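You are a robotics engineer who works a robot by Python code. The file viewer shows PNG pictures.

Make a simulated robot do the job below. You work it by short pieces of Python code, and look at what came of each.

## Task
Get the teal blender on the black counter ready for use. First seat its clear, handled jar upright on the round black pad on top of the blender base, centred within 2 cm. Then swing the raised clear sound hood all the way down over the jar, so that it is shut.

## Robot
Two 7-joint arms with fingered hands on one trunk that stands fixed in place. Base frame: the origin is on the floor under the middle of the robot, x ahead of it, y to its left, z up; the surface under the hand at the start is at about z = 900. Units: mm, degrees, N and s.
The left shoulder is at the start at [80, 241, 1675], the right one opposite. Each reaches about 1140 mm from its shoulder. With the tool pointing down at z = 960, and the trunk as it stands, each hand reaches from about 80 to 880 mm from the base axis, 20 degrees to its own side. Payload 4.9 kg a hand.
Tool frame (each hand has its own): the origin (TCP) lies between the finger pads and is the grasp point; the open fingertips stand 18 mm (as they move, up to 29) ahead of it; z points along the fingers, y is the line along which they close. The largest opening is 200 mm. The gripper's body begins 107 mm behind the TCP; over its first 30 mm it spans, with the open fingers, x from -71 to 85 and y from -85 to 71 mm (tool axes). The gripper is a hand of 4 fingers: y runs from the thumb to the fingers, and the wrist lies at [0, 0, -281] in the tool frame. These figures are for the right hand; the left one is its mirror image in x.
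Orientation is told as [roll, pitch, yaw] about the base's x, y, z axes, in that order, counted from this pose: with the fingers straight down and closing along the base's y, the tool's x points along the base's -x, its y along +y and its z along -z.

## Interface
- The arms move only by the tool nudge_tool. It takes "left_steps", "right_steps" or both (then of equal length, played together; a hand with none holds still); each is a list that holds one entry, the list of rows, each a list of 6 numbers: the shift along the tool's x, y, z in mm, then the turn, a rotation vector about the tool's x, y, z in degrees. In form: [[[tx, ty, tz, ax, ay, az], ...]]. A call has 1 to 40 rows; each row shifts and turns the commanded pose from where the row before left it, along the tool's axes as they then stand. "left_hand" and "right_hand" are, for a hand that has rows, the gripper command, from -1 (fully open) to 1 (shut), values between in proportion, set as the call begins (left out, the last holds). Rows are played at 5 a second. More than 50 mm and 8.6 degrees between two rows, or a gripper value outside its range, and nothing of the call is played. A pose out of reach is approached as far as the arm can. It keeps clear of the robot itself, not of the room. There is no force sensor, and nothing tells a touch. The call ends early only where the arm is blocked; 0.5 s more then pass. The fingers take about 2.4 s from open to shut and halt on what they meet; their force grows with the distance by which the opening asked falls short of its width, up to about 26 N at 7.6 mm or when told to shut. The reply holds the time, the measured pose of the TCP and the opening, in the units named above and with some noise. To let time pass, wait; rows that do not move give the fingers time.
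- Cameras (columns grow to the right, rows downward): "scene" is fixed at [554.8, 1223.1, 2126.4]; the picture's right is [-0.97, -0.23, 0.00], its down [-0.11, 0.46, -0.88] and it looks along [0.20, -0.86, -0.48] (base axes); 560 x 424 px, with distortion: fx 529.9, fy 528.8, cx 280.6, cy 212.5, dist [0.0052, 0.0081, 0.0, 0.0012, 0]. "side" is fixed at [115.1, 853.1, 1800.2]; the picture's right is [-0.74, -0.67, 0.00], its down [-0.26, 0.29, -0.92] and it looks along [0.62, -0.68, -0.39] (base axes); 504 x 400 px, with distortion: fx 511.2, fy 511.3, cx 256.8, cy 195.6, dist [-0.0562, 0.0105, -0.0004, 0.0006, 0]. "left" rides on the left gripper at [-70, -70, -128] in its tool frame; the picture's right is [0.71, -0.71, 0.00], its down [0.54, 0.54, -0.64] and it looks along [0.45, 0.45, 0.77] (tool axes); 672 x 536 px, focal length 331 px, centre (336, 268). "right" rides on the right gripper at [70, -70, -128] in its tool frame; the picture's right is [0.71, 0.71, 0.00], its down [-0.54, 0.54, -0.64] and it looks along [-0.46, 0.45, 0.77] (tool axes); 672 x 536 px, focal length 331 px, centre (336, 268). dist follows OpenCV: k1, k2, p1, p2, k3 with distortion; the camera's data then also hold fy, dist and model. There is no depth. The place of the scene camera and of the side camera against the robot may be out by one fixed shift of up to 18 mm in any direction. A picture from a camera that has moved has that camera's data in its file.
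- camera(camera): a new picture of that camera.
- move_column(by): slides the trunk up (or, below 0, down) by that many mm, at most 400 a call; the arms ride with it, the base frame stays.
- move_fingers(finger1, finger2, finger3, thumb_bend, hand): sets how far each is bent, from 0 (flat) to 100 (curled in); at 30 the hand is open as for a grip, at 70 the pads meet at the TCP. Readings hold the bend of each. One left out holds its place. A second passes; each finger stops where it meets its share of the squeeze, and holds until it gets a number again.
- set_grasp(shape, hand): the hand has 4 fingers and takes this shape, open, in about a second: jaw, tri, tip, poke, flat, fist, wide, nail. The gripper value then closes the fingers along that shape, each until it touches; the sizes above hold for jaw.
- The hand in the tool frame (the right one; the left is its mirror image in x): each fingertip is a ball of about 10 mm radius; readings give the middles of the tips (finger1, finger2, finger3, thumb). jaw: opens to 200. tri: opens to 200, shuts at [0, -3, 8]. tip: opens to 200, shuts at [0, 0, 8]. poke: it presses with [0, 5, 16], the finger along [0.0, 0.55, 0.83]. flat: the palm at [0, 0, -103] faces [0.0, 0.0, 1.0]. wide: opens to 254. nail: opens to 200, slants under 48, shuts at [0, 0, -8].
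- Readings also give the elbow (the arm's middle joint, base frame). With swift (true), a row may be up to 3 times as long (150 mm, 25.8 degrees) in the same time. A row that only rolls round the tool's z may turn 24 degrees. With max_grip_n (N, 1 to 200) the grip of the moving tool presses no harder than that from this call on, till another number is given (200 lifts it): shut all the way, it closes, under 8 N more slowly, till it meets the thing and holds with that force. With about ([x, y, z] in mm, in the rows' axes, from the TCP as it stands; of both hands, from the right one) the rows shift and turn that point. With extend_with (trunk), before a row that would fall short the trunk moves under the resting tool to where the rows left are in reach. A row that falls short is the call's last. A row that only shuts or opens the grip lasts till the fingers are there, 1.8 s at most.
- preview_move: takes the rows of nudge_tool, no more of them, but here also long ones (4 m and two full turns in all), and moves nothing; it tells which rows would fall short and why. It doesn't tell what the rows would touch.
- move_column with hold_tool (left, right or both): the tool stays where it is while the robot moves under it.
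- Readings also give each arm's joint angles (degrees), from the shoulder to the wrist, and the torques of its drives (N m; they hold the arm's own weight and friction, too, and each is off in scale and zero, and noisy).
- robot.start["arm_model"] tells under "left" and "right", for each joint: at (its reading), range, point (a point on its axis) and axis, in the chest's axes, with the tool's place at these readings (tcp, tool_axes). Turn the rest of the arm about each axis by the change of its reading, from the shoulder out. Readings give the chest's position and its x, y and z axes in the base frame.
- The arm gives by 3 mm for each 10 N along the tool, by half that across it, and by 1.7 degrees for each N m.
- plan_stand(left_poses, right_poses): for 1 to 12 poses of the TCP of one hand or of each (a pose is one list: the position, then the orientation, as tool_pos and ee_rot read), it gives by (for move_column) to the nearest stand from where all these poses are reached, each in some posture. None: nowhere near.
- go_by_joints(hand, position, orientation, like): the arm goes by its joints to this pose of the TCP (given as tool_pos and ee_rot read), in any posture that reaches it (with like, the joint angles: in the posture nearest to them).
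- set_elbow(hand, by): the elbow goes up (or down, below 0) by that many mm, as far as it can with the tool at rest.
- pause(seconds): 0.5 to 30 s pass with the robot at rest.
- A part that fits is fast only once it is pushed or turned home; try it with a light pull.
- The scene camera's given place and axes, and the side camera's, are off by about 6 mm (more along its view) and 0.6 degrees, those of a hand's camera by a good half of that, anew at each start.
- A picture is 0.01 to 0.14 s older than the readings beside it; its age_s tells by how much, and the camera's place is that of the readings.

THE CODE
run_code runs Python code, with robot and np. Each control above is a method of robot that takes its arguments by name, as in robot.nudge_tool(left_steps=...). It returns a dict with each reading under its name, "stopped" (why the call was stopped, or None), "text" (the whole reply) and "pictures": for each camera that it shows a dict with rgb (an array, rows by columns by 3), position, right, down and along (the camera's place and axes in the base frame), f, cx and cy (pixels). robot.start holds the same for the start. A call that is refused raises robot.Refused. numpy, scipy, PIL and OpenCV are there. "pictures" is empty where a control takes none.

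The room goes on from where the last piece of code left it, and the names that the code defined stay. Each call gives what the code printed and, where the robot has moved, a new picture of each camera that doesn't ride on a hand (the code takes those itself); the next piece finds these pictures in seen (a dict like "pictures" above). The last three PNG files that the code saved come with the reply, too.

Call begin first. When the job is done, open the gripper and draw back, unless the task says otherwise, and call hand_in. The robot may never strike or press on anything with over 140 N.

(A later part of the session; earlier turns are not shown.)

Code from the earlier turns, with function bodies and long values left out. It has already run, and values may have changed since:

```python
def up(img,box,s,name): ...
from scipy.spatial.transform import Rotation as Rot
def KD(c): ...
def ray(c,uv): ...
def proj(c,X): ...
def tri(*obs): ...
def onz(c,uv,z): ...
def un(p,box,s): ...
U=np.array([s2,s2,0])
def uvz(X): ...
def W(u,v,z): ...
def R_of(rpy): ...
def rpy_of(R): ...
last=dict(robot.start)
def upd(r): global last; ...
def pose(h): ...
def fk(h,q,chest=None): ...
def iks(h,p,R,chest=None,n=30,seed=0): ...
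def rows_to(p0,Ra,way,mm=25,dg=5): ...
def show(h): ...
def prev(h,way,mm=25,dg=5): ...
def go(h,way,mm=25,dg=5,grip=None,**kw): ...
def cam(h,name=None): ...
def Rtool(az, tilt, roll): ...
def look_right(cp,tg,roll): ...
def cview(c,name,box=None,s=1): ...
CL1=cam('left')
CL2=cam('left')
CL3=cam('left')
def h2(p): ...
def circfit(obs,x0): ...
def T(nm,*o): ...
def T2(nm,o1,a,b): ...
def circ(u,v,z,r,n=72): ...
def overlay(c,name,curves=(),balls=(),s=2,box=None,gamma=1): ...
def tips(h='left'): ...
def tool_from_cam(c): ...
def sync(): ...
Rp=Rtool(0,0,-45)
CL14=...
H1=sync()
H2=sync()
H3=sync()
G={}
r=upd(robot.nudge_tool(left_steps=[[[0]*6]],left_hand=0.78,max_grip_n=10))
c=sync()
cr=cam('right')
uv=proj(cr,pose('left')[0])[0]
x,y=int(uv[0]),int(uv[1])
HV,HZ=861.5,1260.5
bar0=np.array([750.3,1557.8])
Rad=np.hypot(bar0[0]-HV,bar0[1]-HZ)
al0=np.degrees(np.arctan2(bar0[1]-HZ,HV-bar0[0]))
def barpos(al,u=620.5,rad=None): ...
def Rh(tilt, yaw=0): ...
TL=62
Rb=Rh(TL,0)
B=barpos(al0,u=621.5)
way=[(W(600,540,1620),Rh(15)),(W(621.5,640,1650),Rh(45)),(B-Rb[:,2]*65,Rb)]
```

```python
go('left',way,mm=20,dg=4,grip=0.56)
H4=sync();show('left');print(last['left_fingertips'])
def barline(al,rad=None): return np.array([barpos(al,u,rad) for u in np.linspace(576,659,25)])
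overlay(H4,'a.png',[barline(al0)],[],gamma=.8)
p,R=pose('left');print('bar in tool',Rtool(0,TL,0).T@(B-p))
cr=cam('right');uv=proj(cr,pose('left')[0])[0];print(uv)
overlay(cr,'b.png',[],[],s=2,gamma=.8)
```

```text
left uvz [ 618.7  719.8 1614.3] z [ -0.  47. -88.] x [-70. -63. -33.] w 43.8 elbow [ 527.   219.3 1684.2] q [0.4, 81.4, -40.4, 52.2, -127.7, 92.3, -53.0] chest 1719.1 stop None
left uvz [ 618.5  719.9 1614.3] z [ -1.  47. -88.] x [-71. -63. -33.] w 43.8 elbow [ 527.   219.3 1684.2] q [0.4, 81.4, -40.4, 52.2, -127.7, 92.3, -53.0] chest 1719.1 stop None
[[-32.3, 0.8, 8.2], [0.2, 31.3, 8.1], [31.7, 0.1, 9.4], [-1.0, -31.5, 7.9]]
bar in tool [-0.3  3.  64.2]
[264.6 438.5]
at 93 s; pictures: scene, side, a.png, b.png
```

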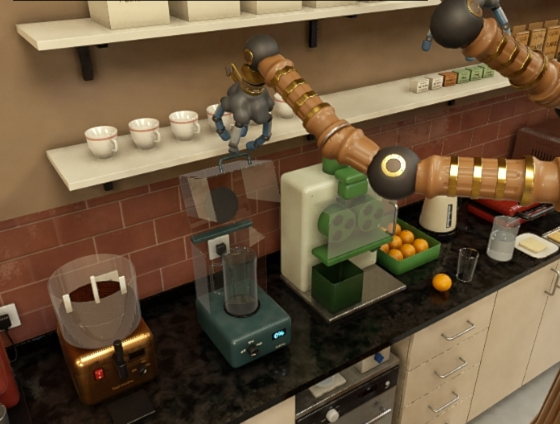

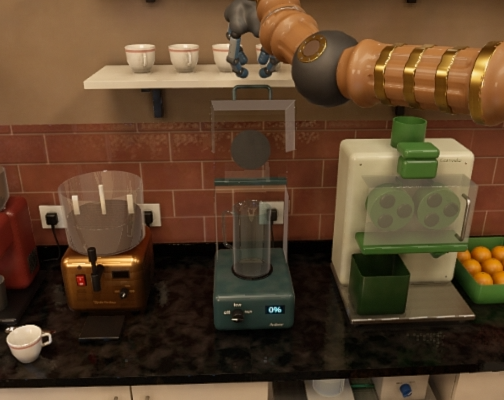

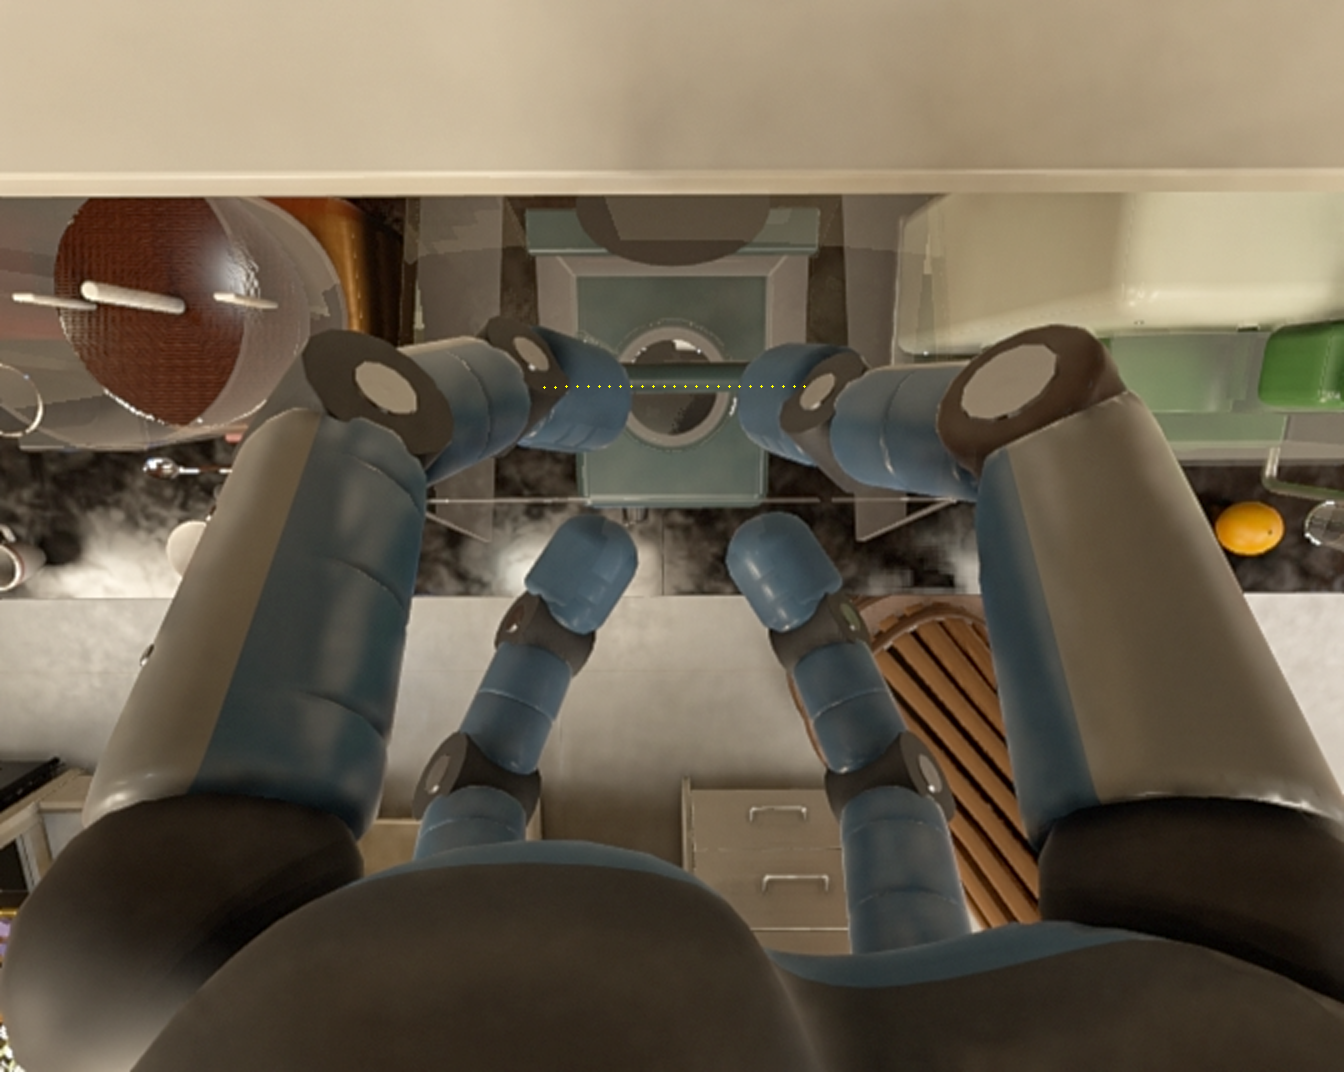

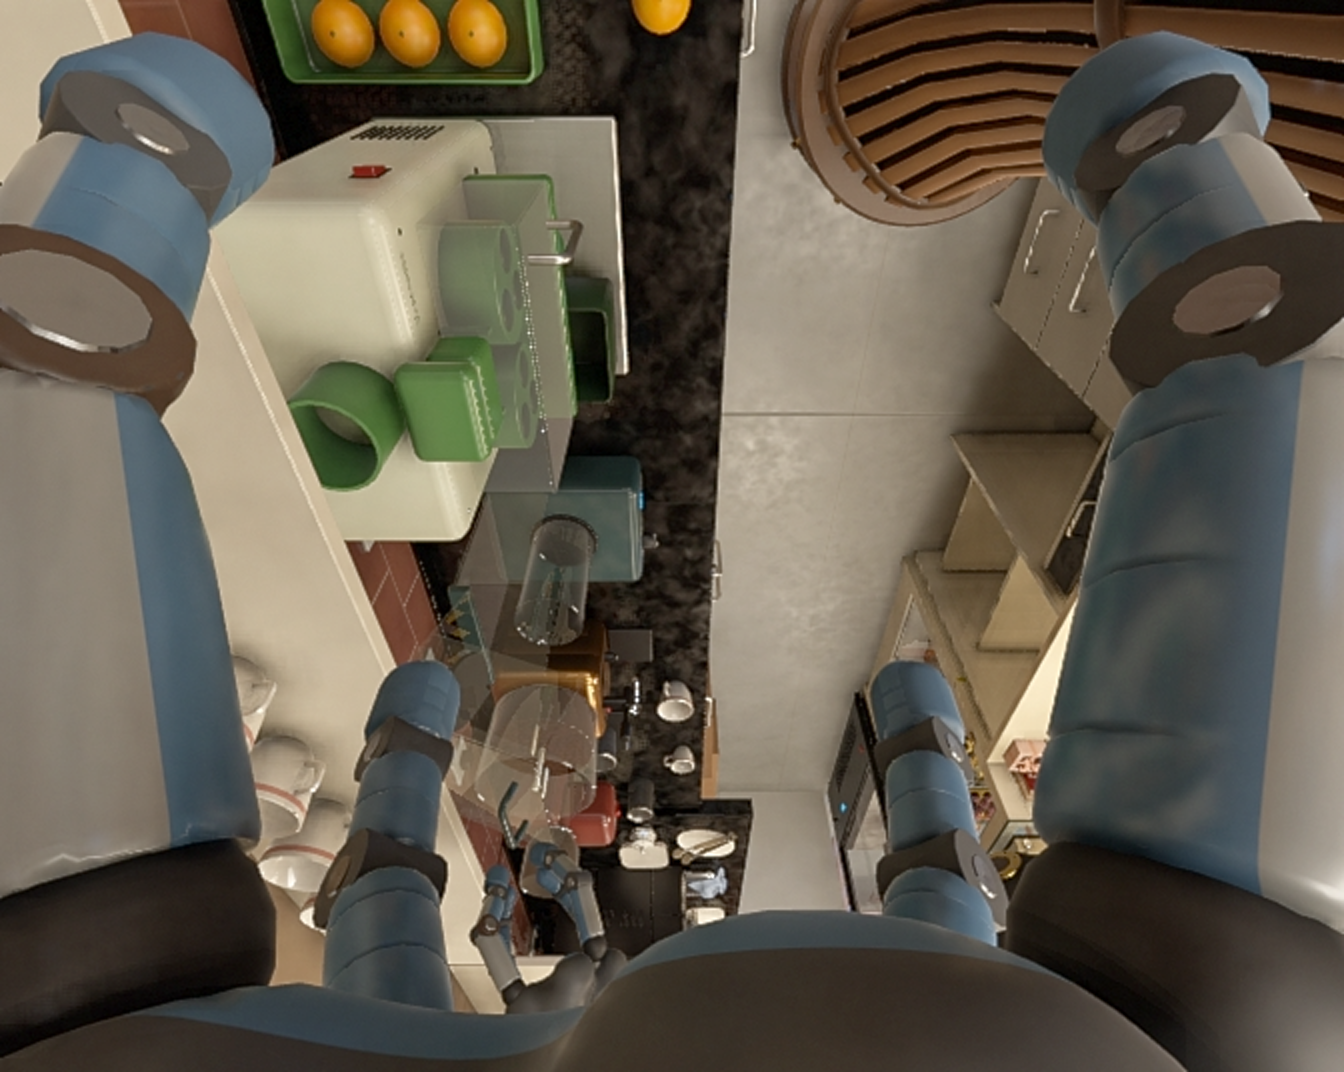

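```python
def tri2(obs):
    # point in the (v,z) plane from rays
    A=np.zeros((2,2));b=np.zeros(2);L=[]
    for c,p in obs:
        o,d=ray(c,h2(p));o=uvz(o)[1:];d=uvz(d)[1:];d/=np.linalg.norm(d);n=np.array([-d[1],d[0]]);A+=np.outer(n,n);b+=n*(n@o);L.append((o,n))
    x=np.linalg.solve(A,b);return x,np.array([n@(x-o) for o,n in L])
ob=[(H1,(678,293)),(H2,(681,469)),(H3,(848,399)),(CL1,(705,181)),(H4,(680,378))]
bb,e=tri2(ob);print(bb,e)
B=W(621.5,*bb)
go('left',[(B-Rb[:,2]*30,Rb)],mm=8)
H5=sync();show('left')
overlay(H5,'a.png',[np.array([W(u,*bb) for u in np.linspace(576,659,25)])],[(t,10) for t in tips()],s=4,box=(220,130,460,330),gamma=.7)
p,R=pose('left');print('bar in tool',Rtool(0,TL,0).T@(B-p))
cr=cam('right')
overlay(cr,'b.png',[],[],s=8,box=(210,370,330,500),gamma=.7)
```

```text
[ 752.8 1556.3] [-0.2  0.2 -0.3  0.3 -0.1]
left uvz [ 623.2  738.3 1583.9] z [  0.  47. -88.] x [-71. -62. -33.] w 43.8 elbow [ 514.6  229.2 1680. ] q [-1.3, 81.0, -41.6, 47.7, -128.3, 88.2, -54.5] chest 1719.1 stop None
left uvz [ 621.5  739.6 1583.9] z [  0.  47. -88.] x [-71. -62. -33.] w 43.8 elbow [ 514.6  229.2 1680. ] q [-1.3, 81.0, -41.6, 47.7, -128.3, 88.2, -54.5] chest 1719.1 stop None
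bar in tool [ 1.3 -0.  30.6]
at 95 s; pictures: scene, side, a.png, b.png
```

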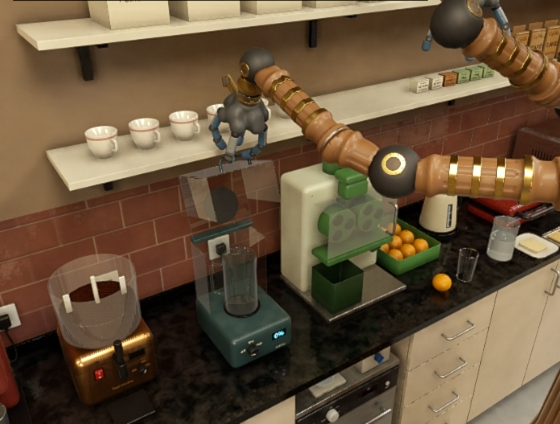

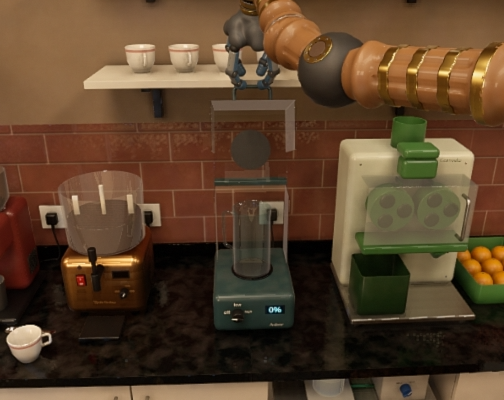

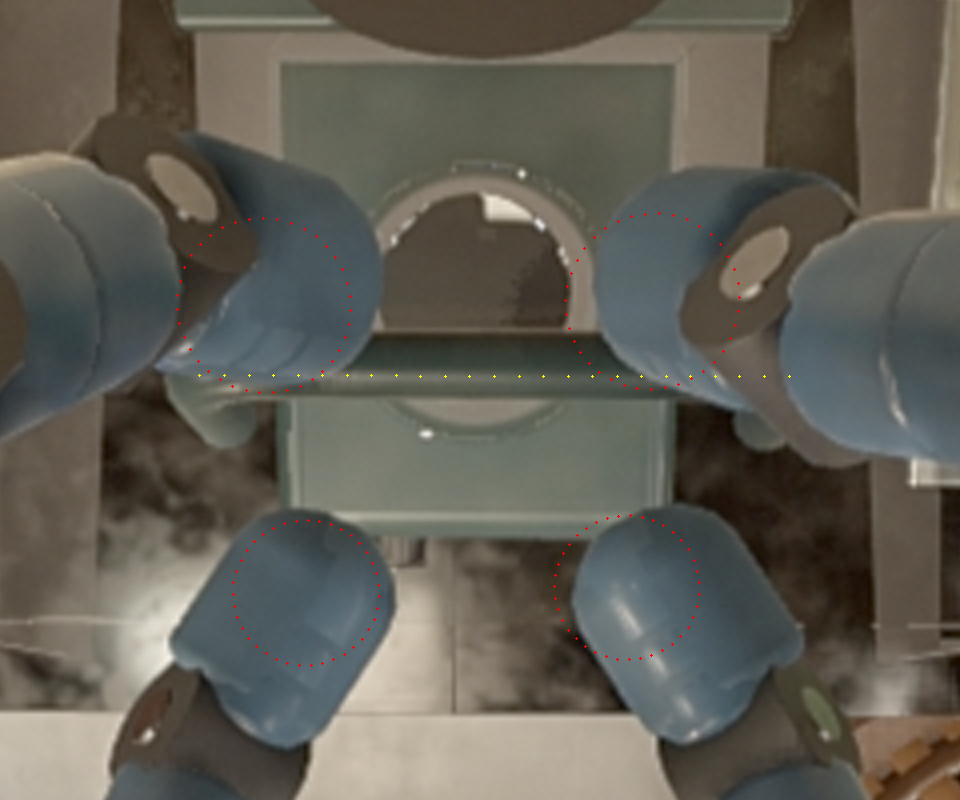

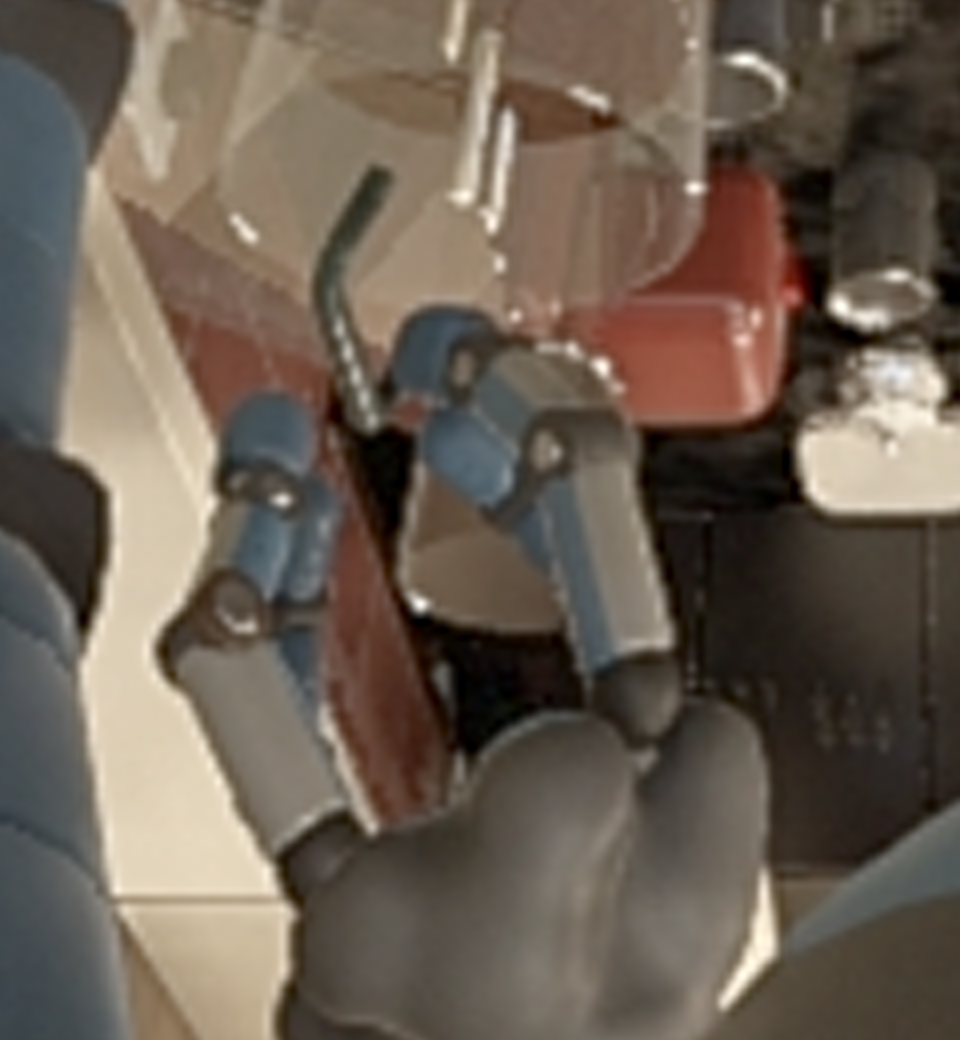

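```python
go('left',[(B-Rb[:,2]*4.5,Rb)],mm=5)
H6=sync();show('left')
overlay(H6,'a.png',[np.array([W(u,*bb) for u in np.linspace(576,659,25)])],[(t,10) for t in tips()],s=4,box=(220,130,460,330),gamma=.7)
p,R=pose('left');print('bar in tool',Rtool(0,TL,0).T@(B-p),last['left_joint torques'])
cr=cam('right')
overlay(cr,'b.png',[],[],s=8,box=(210,370,330,500),gamma=.7)
```

```text
left uvz [ 622.5  750.  1560.9] z [  0.  47. -88.] x [-71. -62. -33.] w 43.8 elbow [ 511.   233.8 1676.4] q [-2.4, 80.5, -42.4, 44.7, -128.5, 85.4, -55.7] chest 1719.1 stop None
left uvz [ 622.8  748.9 1559.9] z [  0.  47. -88.] x [-71. -62. -33.] w 43.8 elbow [ 511.   233.8 1676.4] q [-2.4, 80.5, -42.4, 44.7, -128.5, 85.4, -55.7] chest 1719.1 stop None
bar in tool [-1.7 -1.3  5. ] [-0.66, 41.19, 6.76, 13.76, 0.38, -0.67, -0.23]
at 96 s; pictures: scene, side, a.png, b.png
```

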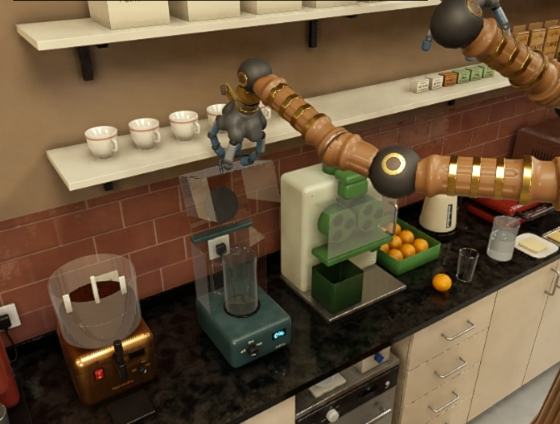

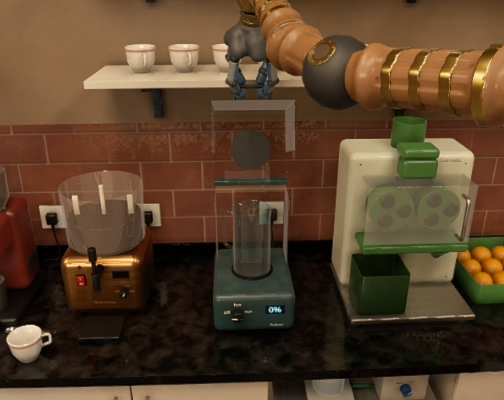

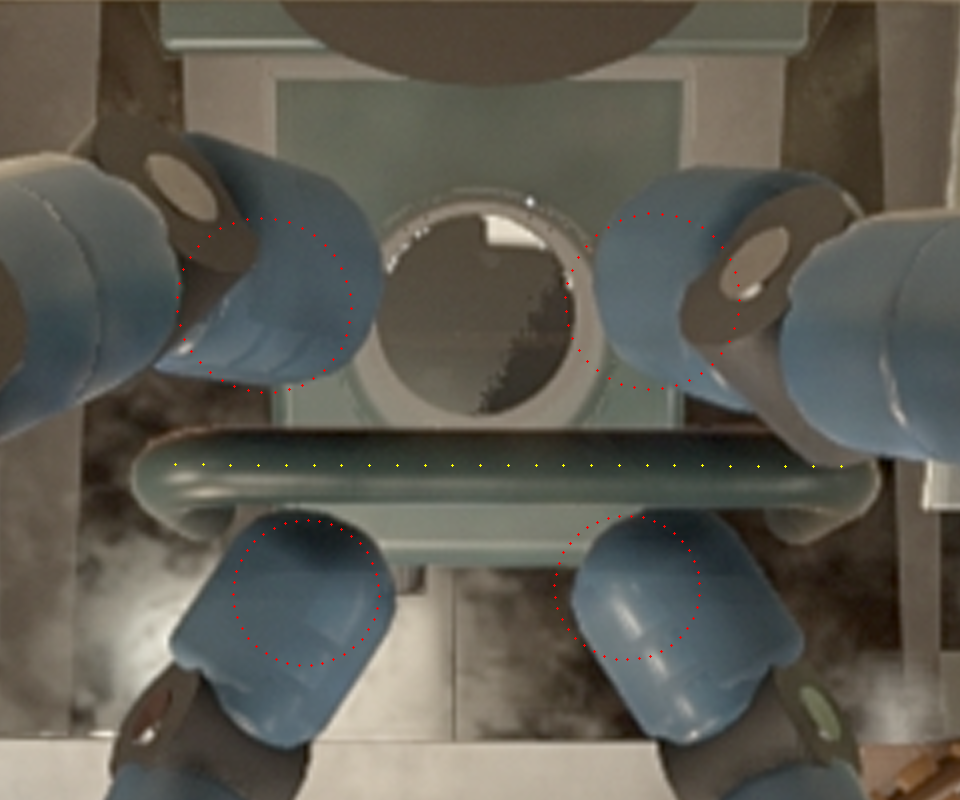

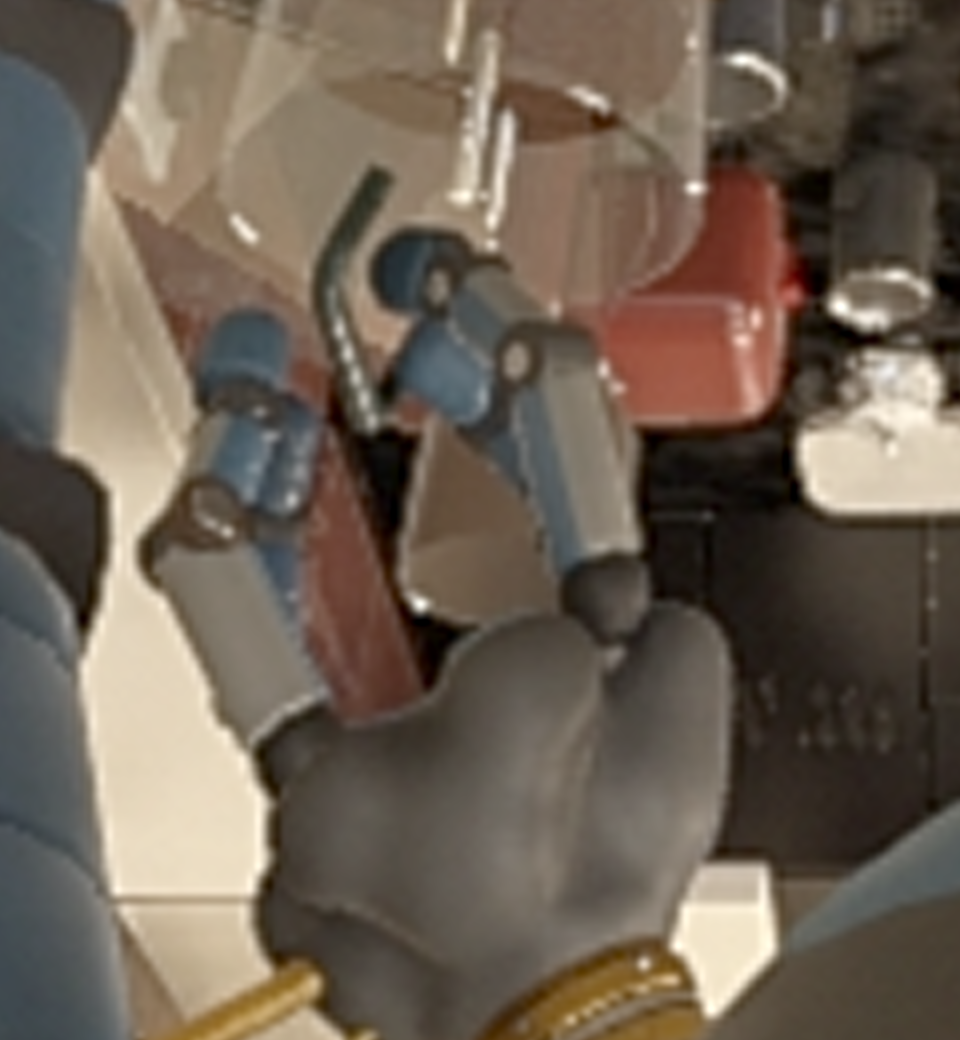

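```python
r=upd(robot.nudge_tool(left_steps=[[[0]*6]*6],left_hand=1,max_grip_n=6));print(r['left_grip_width'],r['left_fingertips'],r['left_joint torques'])
r=upd(robot.nudge_tool(left_steps=[[[0]*6]*4],left_hand=1,max_grip_n=12));print(r['left_grip_width'],r['left_fingertips'],r['left_joint torques'])
H7=sync();show('left')
overlay(H7,'a.png',[np.array([W(u,*bb) for u in np.linspace(576,659,25)])],[],s=4,box=(220,130,460,330),gamma=.7)
cr=cam('right')
overlay(cr,'b.png',[],[],s=8,box=(210,370,330,500),gamma=.7)
```

```text
14.1 [[-16.1, -1.5, 6.7], [0.9, 18.8, 7.7], [18.3, 0.9, 8.5], [-0.9, -14.9, 7.2]] [-0.69, 42.7, 6.99, 14.43, 0.6, -0.53, -0.26]
14.1 [[-14.6, -1.2, 7.3], [0.8, 16.6, 8.1], [17.6, 1.3, 7.4], [-0.9, -14.9, 7.2]] [-1.11, 43.7, 8.12, 14.68, 0.63, -0.59, -0.3]
left uvz [ 622.6  750.9 1558.6] z [  0.  47. -88.] x [-71. -62. -33.] w 14.1 elbow [ 511.   233.8 1676.4] q [-2.3, 80.3, -42.4, 45.0, -128.5, 85.5, -55.4] chest 1719.0 stop None
at 100 s; pictures: scene, side, a.png, b.png
```

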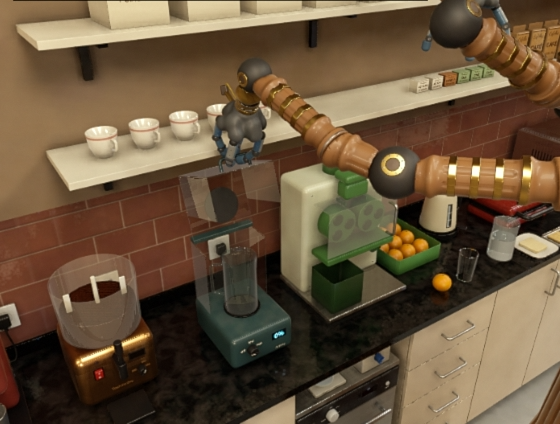

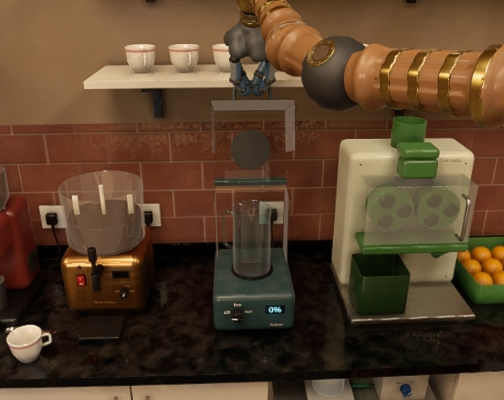

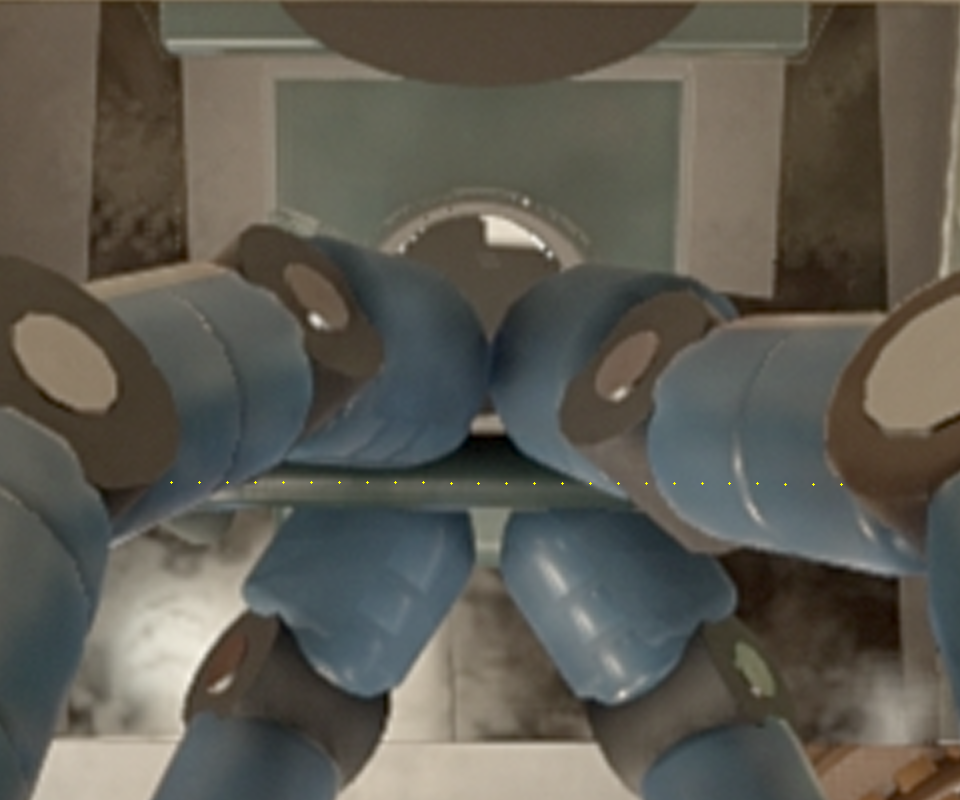

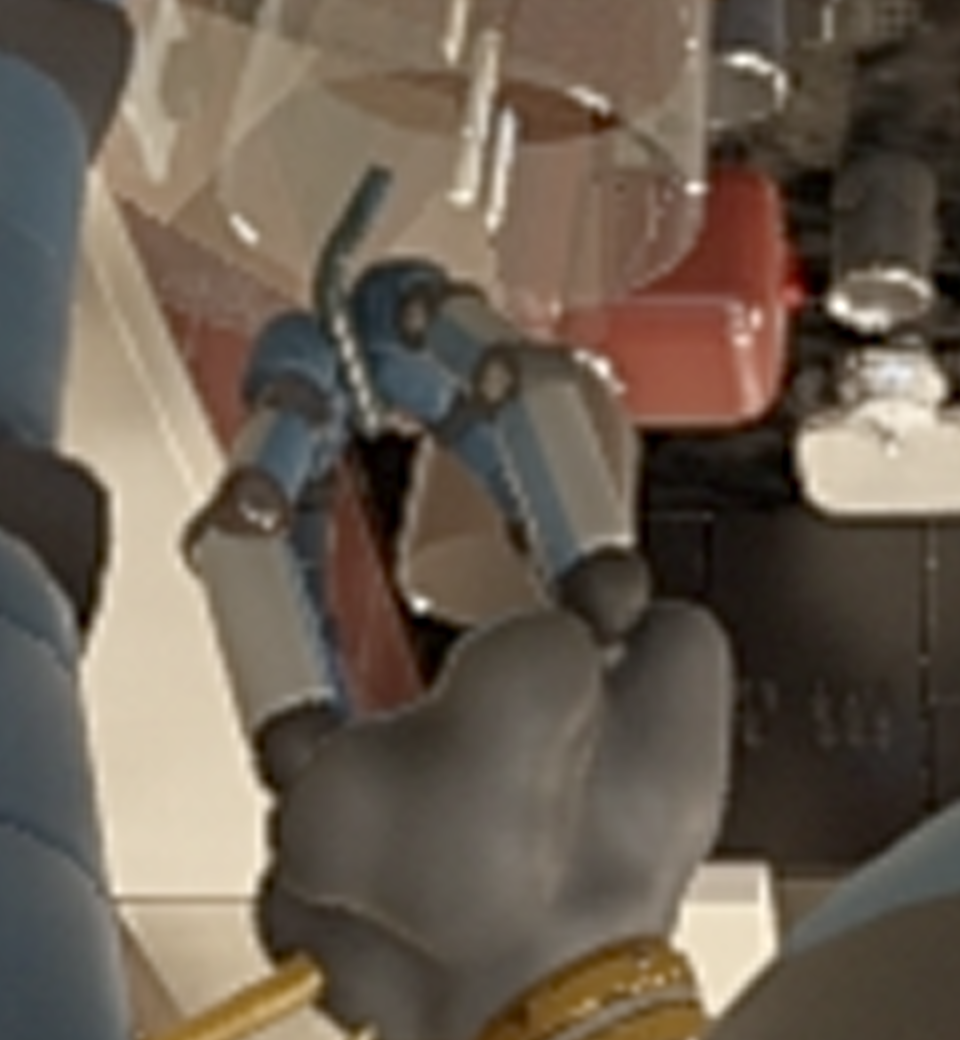

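```python
HV,HZ=862.5,1260.0
Rad=np.hypot(bb[0]-HV,bb[1]-HZ);al0=np.degrees(np.arctan2(bb[1]-HZ,HV-bb[0]));print(Rad,al0)
def arcpose(s,dr=0):  # s = degrees swung so far
    R=Rh(62-30*s/109.,0)
    return barpos(al0-s,622.5,Rad+dr)-R[:,2]*4.3,R
S_=0;DR=0
def swing(s1,step=2.0,dr=None):
    global S_,DR
    dr=DR if dr is None else dr
    n=int(np.ceil(abs(s1-S_)/step))
    way=[arcpose(S_+(s1-S_)*(i+1)/n,DR+(dr-DR)*(i+1)/n) for i in range(n)]
    rows=rows_to(*arcpose(S_,DR),way,mm=45,dg=8)
    r=upd(robot.nudge_tool(left_steps=[rows]));S_=s1;DR=dr
    c=sync();show('left');p,R=pose('left')
    print('dev(down,lat,fwd)',Rtool(0,62-30*s1/109.,0).T@(p-arcpose(s1,dr)[0]),'tq',last['left_joint torques'],last['left_fingertips'],r['stopped'])
    return c
def hoodmodel(s):
    th=np.radians(109-s);f=np.array([-np.cos(th),np.sin(th)]);d=np.array([-np.sin(th),-np.cos(th)])
    out=[]
    for u in (514,721):
        cs=[(86,12),(86,231),(210,231),(210,12),(86,12)]
        for a,b in zip(cs[:-1],cs[1:]):
            for t in np.linspace(0,1,15):
                q=np.array(a)*(1-t)+np.array(b)*t;out.append(W(u,*(np.array([HV,HZ])+q[0]*f+q[1]*d)))
    return np.array(out)
r=robot.preview_move(left_steps=[rows_to(*arcpose(0),[arcpose(s) for s in np.linspace(4,109,27)],mm=45,dg=8)]);print(r['text'])
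c=swing(12,step=1.5)
overlay(c,'a.png',[hoodmodel(S_),circ(617,754,1035,60)],[],gamma=.7)
overlay(cam('right'),'b.png',[],[],s=5,box=(200,220,380,500),gamma=.7)
```

```text
315.9471401413672 69.67769022967569
every row is in reach
left fingertips at the last pose, as now bent (base frame): [[890.0, 6.0, 1068.0], [882.0, 15.0, 1047.0], [866.0, -1.0, 1047.0], [876.0, -9.0, 1067.0]]
left uvz [ 622.4  687.5 1531.2] z [  0.  52. -85.] x [-71. -60. -37.] w 14.5 elbow [ 546.   168.8 1587.4] q [6.9, 68.5, -41.5, 68.4, -131.4, 89.4, -50.3] chest 1723.5 stop None
dev(down,lat,fwd) [ 3.  -0.1 -2.4] tq [-1.17, 36.61, 8.35, 13.37, 0.69, -0.33, -0.27] [[-14.9, 0.2, 6.0], [0.8, 16.6, 8.1], [17.6, 1.3, 7.4], [0.2, -13.7, 6.8]] None
at 102 s; pictures: scene, side, a.png, b.png
```

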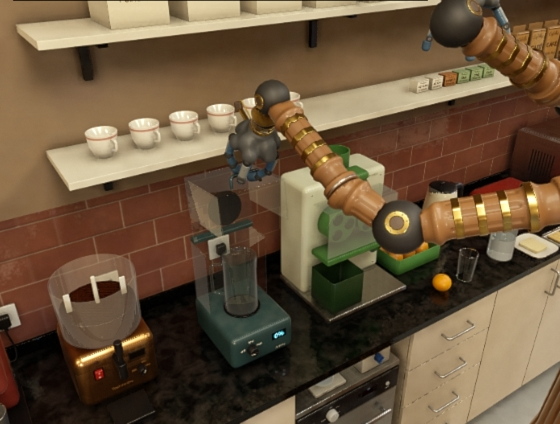

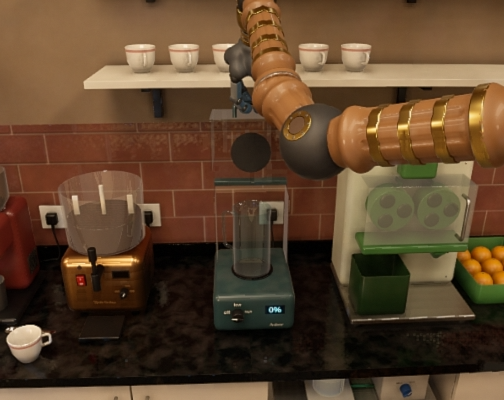

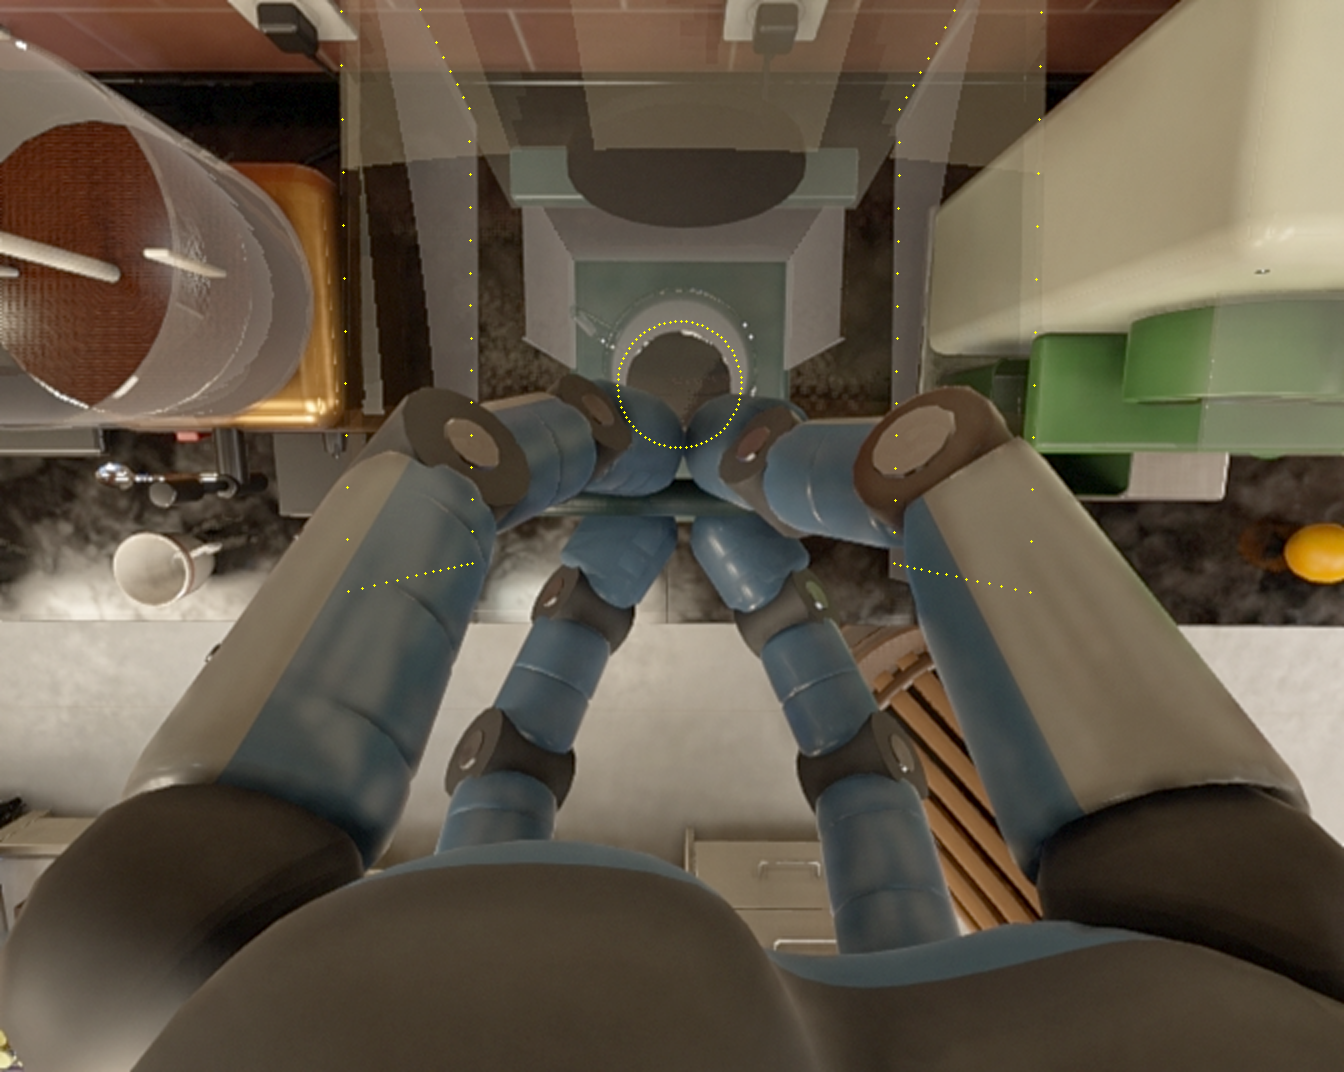

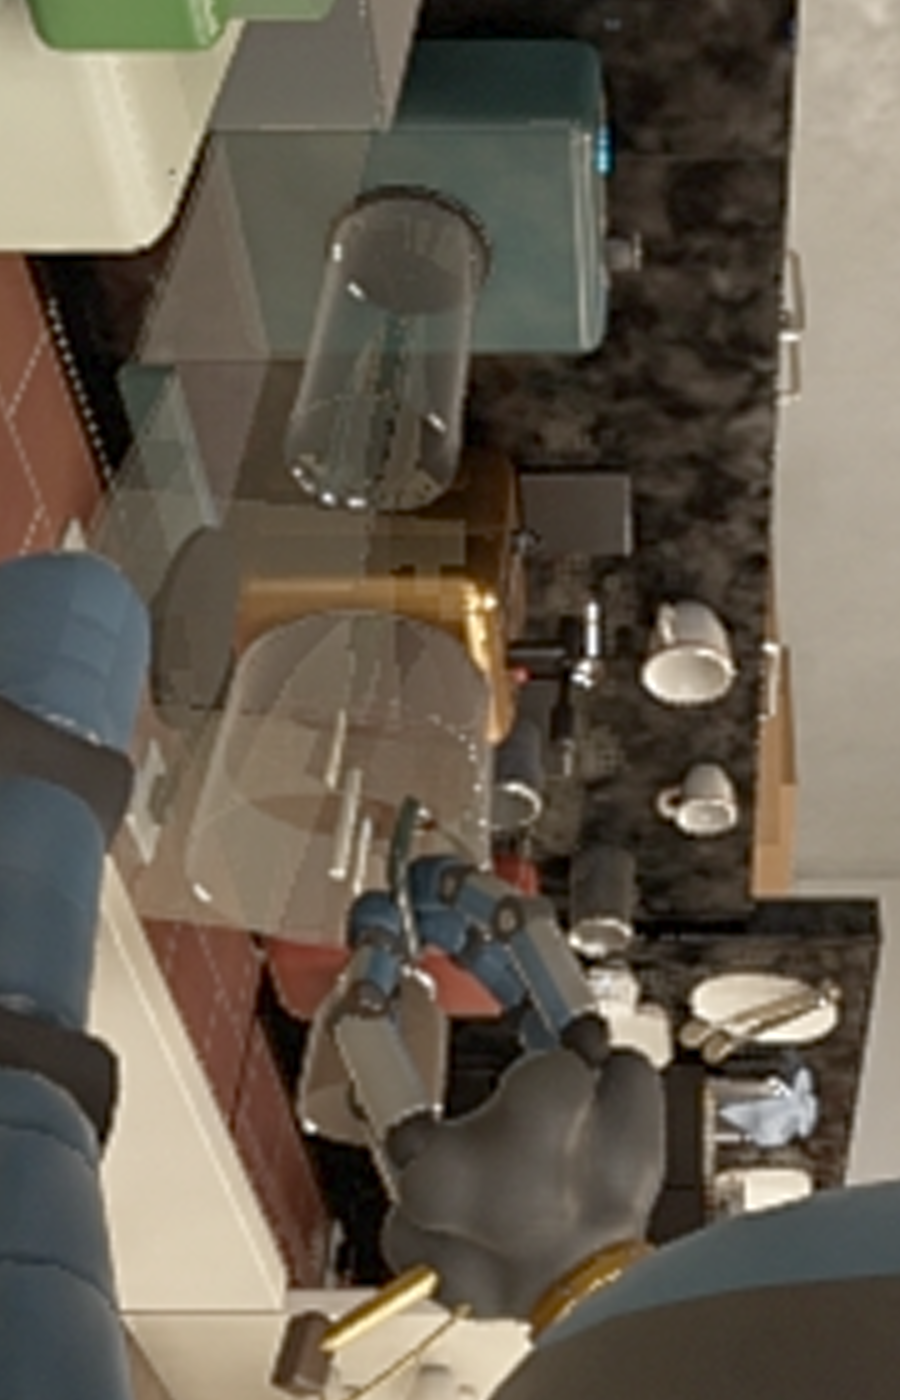

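```python
c=swing(35,step=2)
overlay(c,'a.png',[hoodmodel(S_)],[],gamma=.7)
c=swing(58,step=2)
overlay(c,'b.png',[hoodmodel(S_)],[],gamma=.7)
overlay(cam('right'),'c.png',[],[],s=5,box=(200,220,420,470),gamma=.7)
```

```text
left uvz [ 623.2  594.2 1445.5] z [ -0.  61. -79.] x [-71. -56. -43.] w 15.0 elbow [ 546.2   67.7 1464.5] q [20.0, 51.1, -44.3, 90.9, -134.4, 86.9, -51.0] chest 1719.5 stop None
dev(down,lat,fwd) [ 3.2  0.7 -5.4] tq [-1.06, 29.88, 7.49, 12.06, 0.26, -0.79, -0.31] [[-13.5, -1.4, 5.5], [2.8, 17.1, 7.9], [19.6, 1.2, 8.5], [-0.5, -12.4, 7.0]] None
left uvz [ 622.8  547.1 1326.6] z [  0.  69. -72.] x [-71. -51. -49.] w 14.2 elbow [ 485.6   -7.2 1366.1] q [29.0, 34.7, -47.6, 97.0, -139.4, 76.5, -60.4] chest 1718.1 stop None
dev(down,lat,fwd) [ 2.5  0.3 -1.7] tq [-0.59, 22.96, 5.03, 16.98, 1.09, -0.37, -0.31] [[-11.5, 0.7, 6.4], [0.2, 10.3, 5.4], [13.4, -1.5, 5.2], [-0.1, -11.0, 5.7]] None
at 108 s; pictures: scene, side, a.png, b.png, c.png
```

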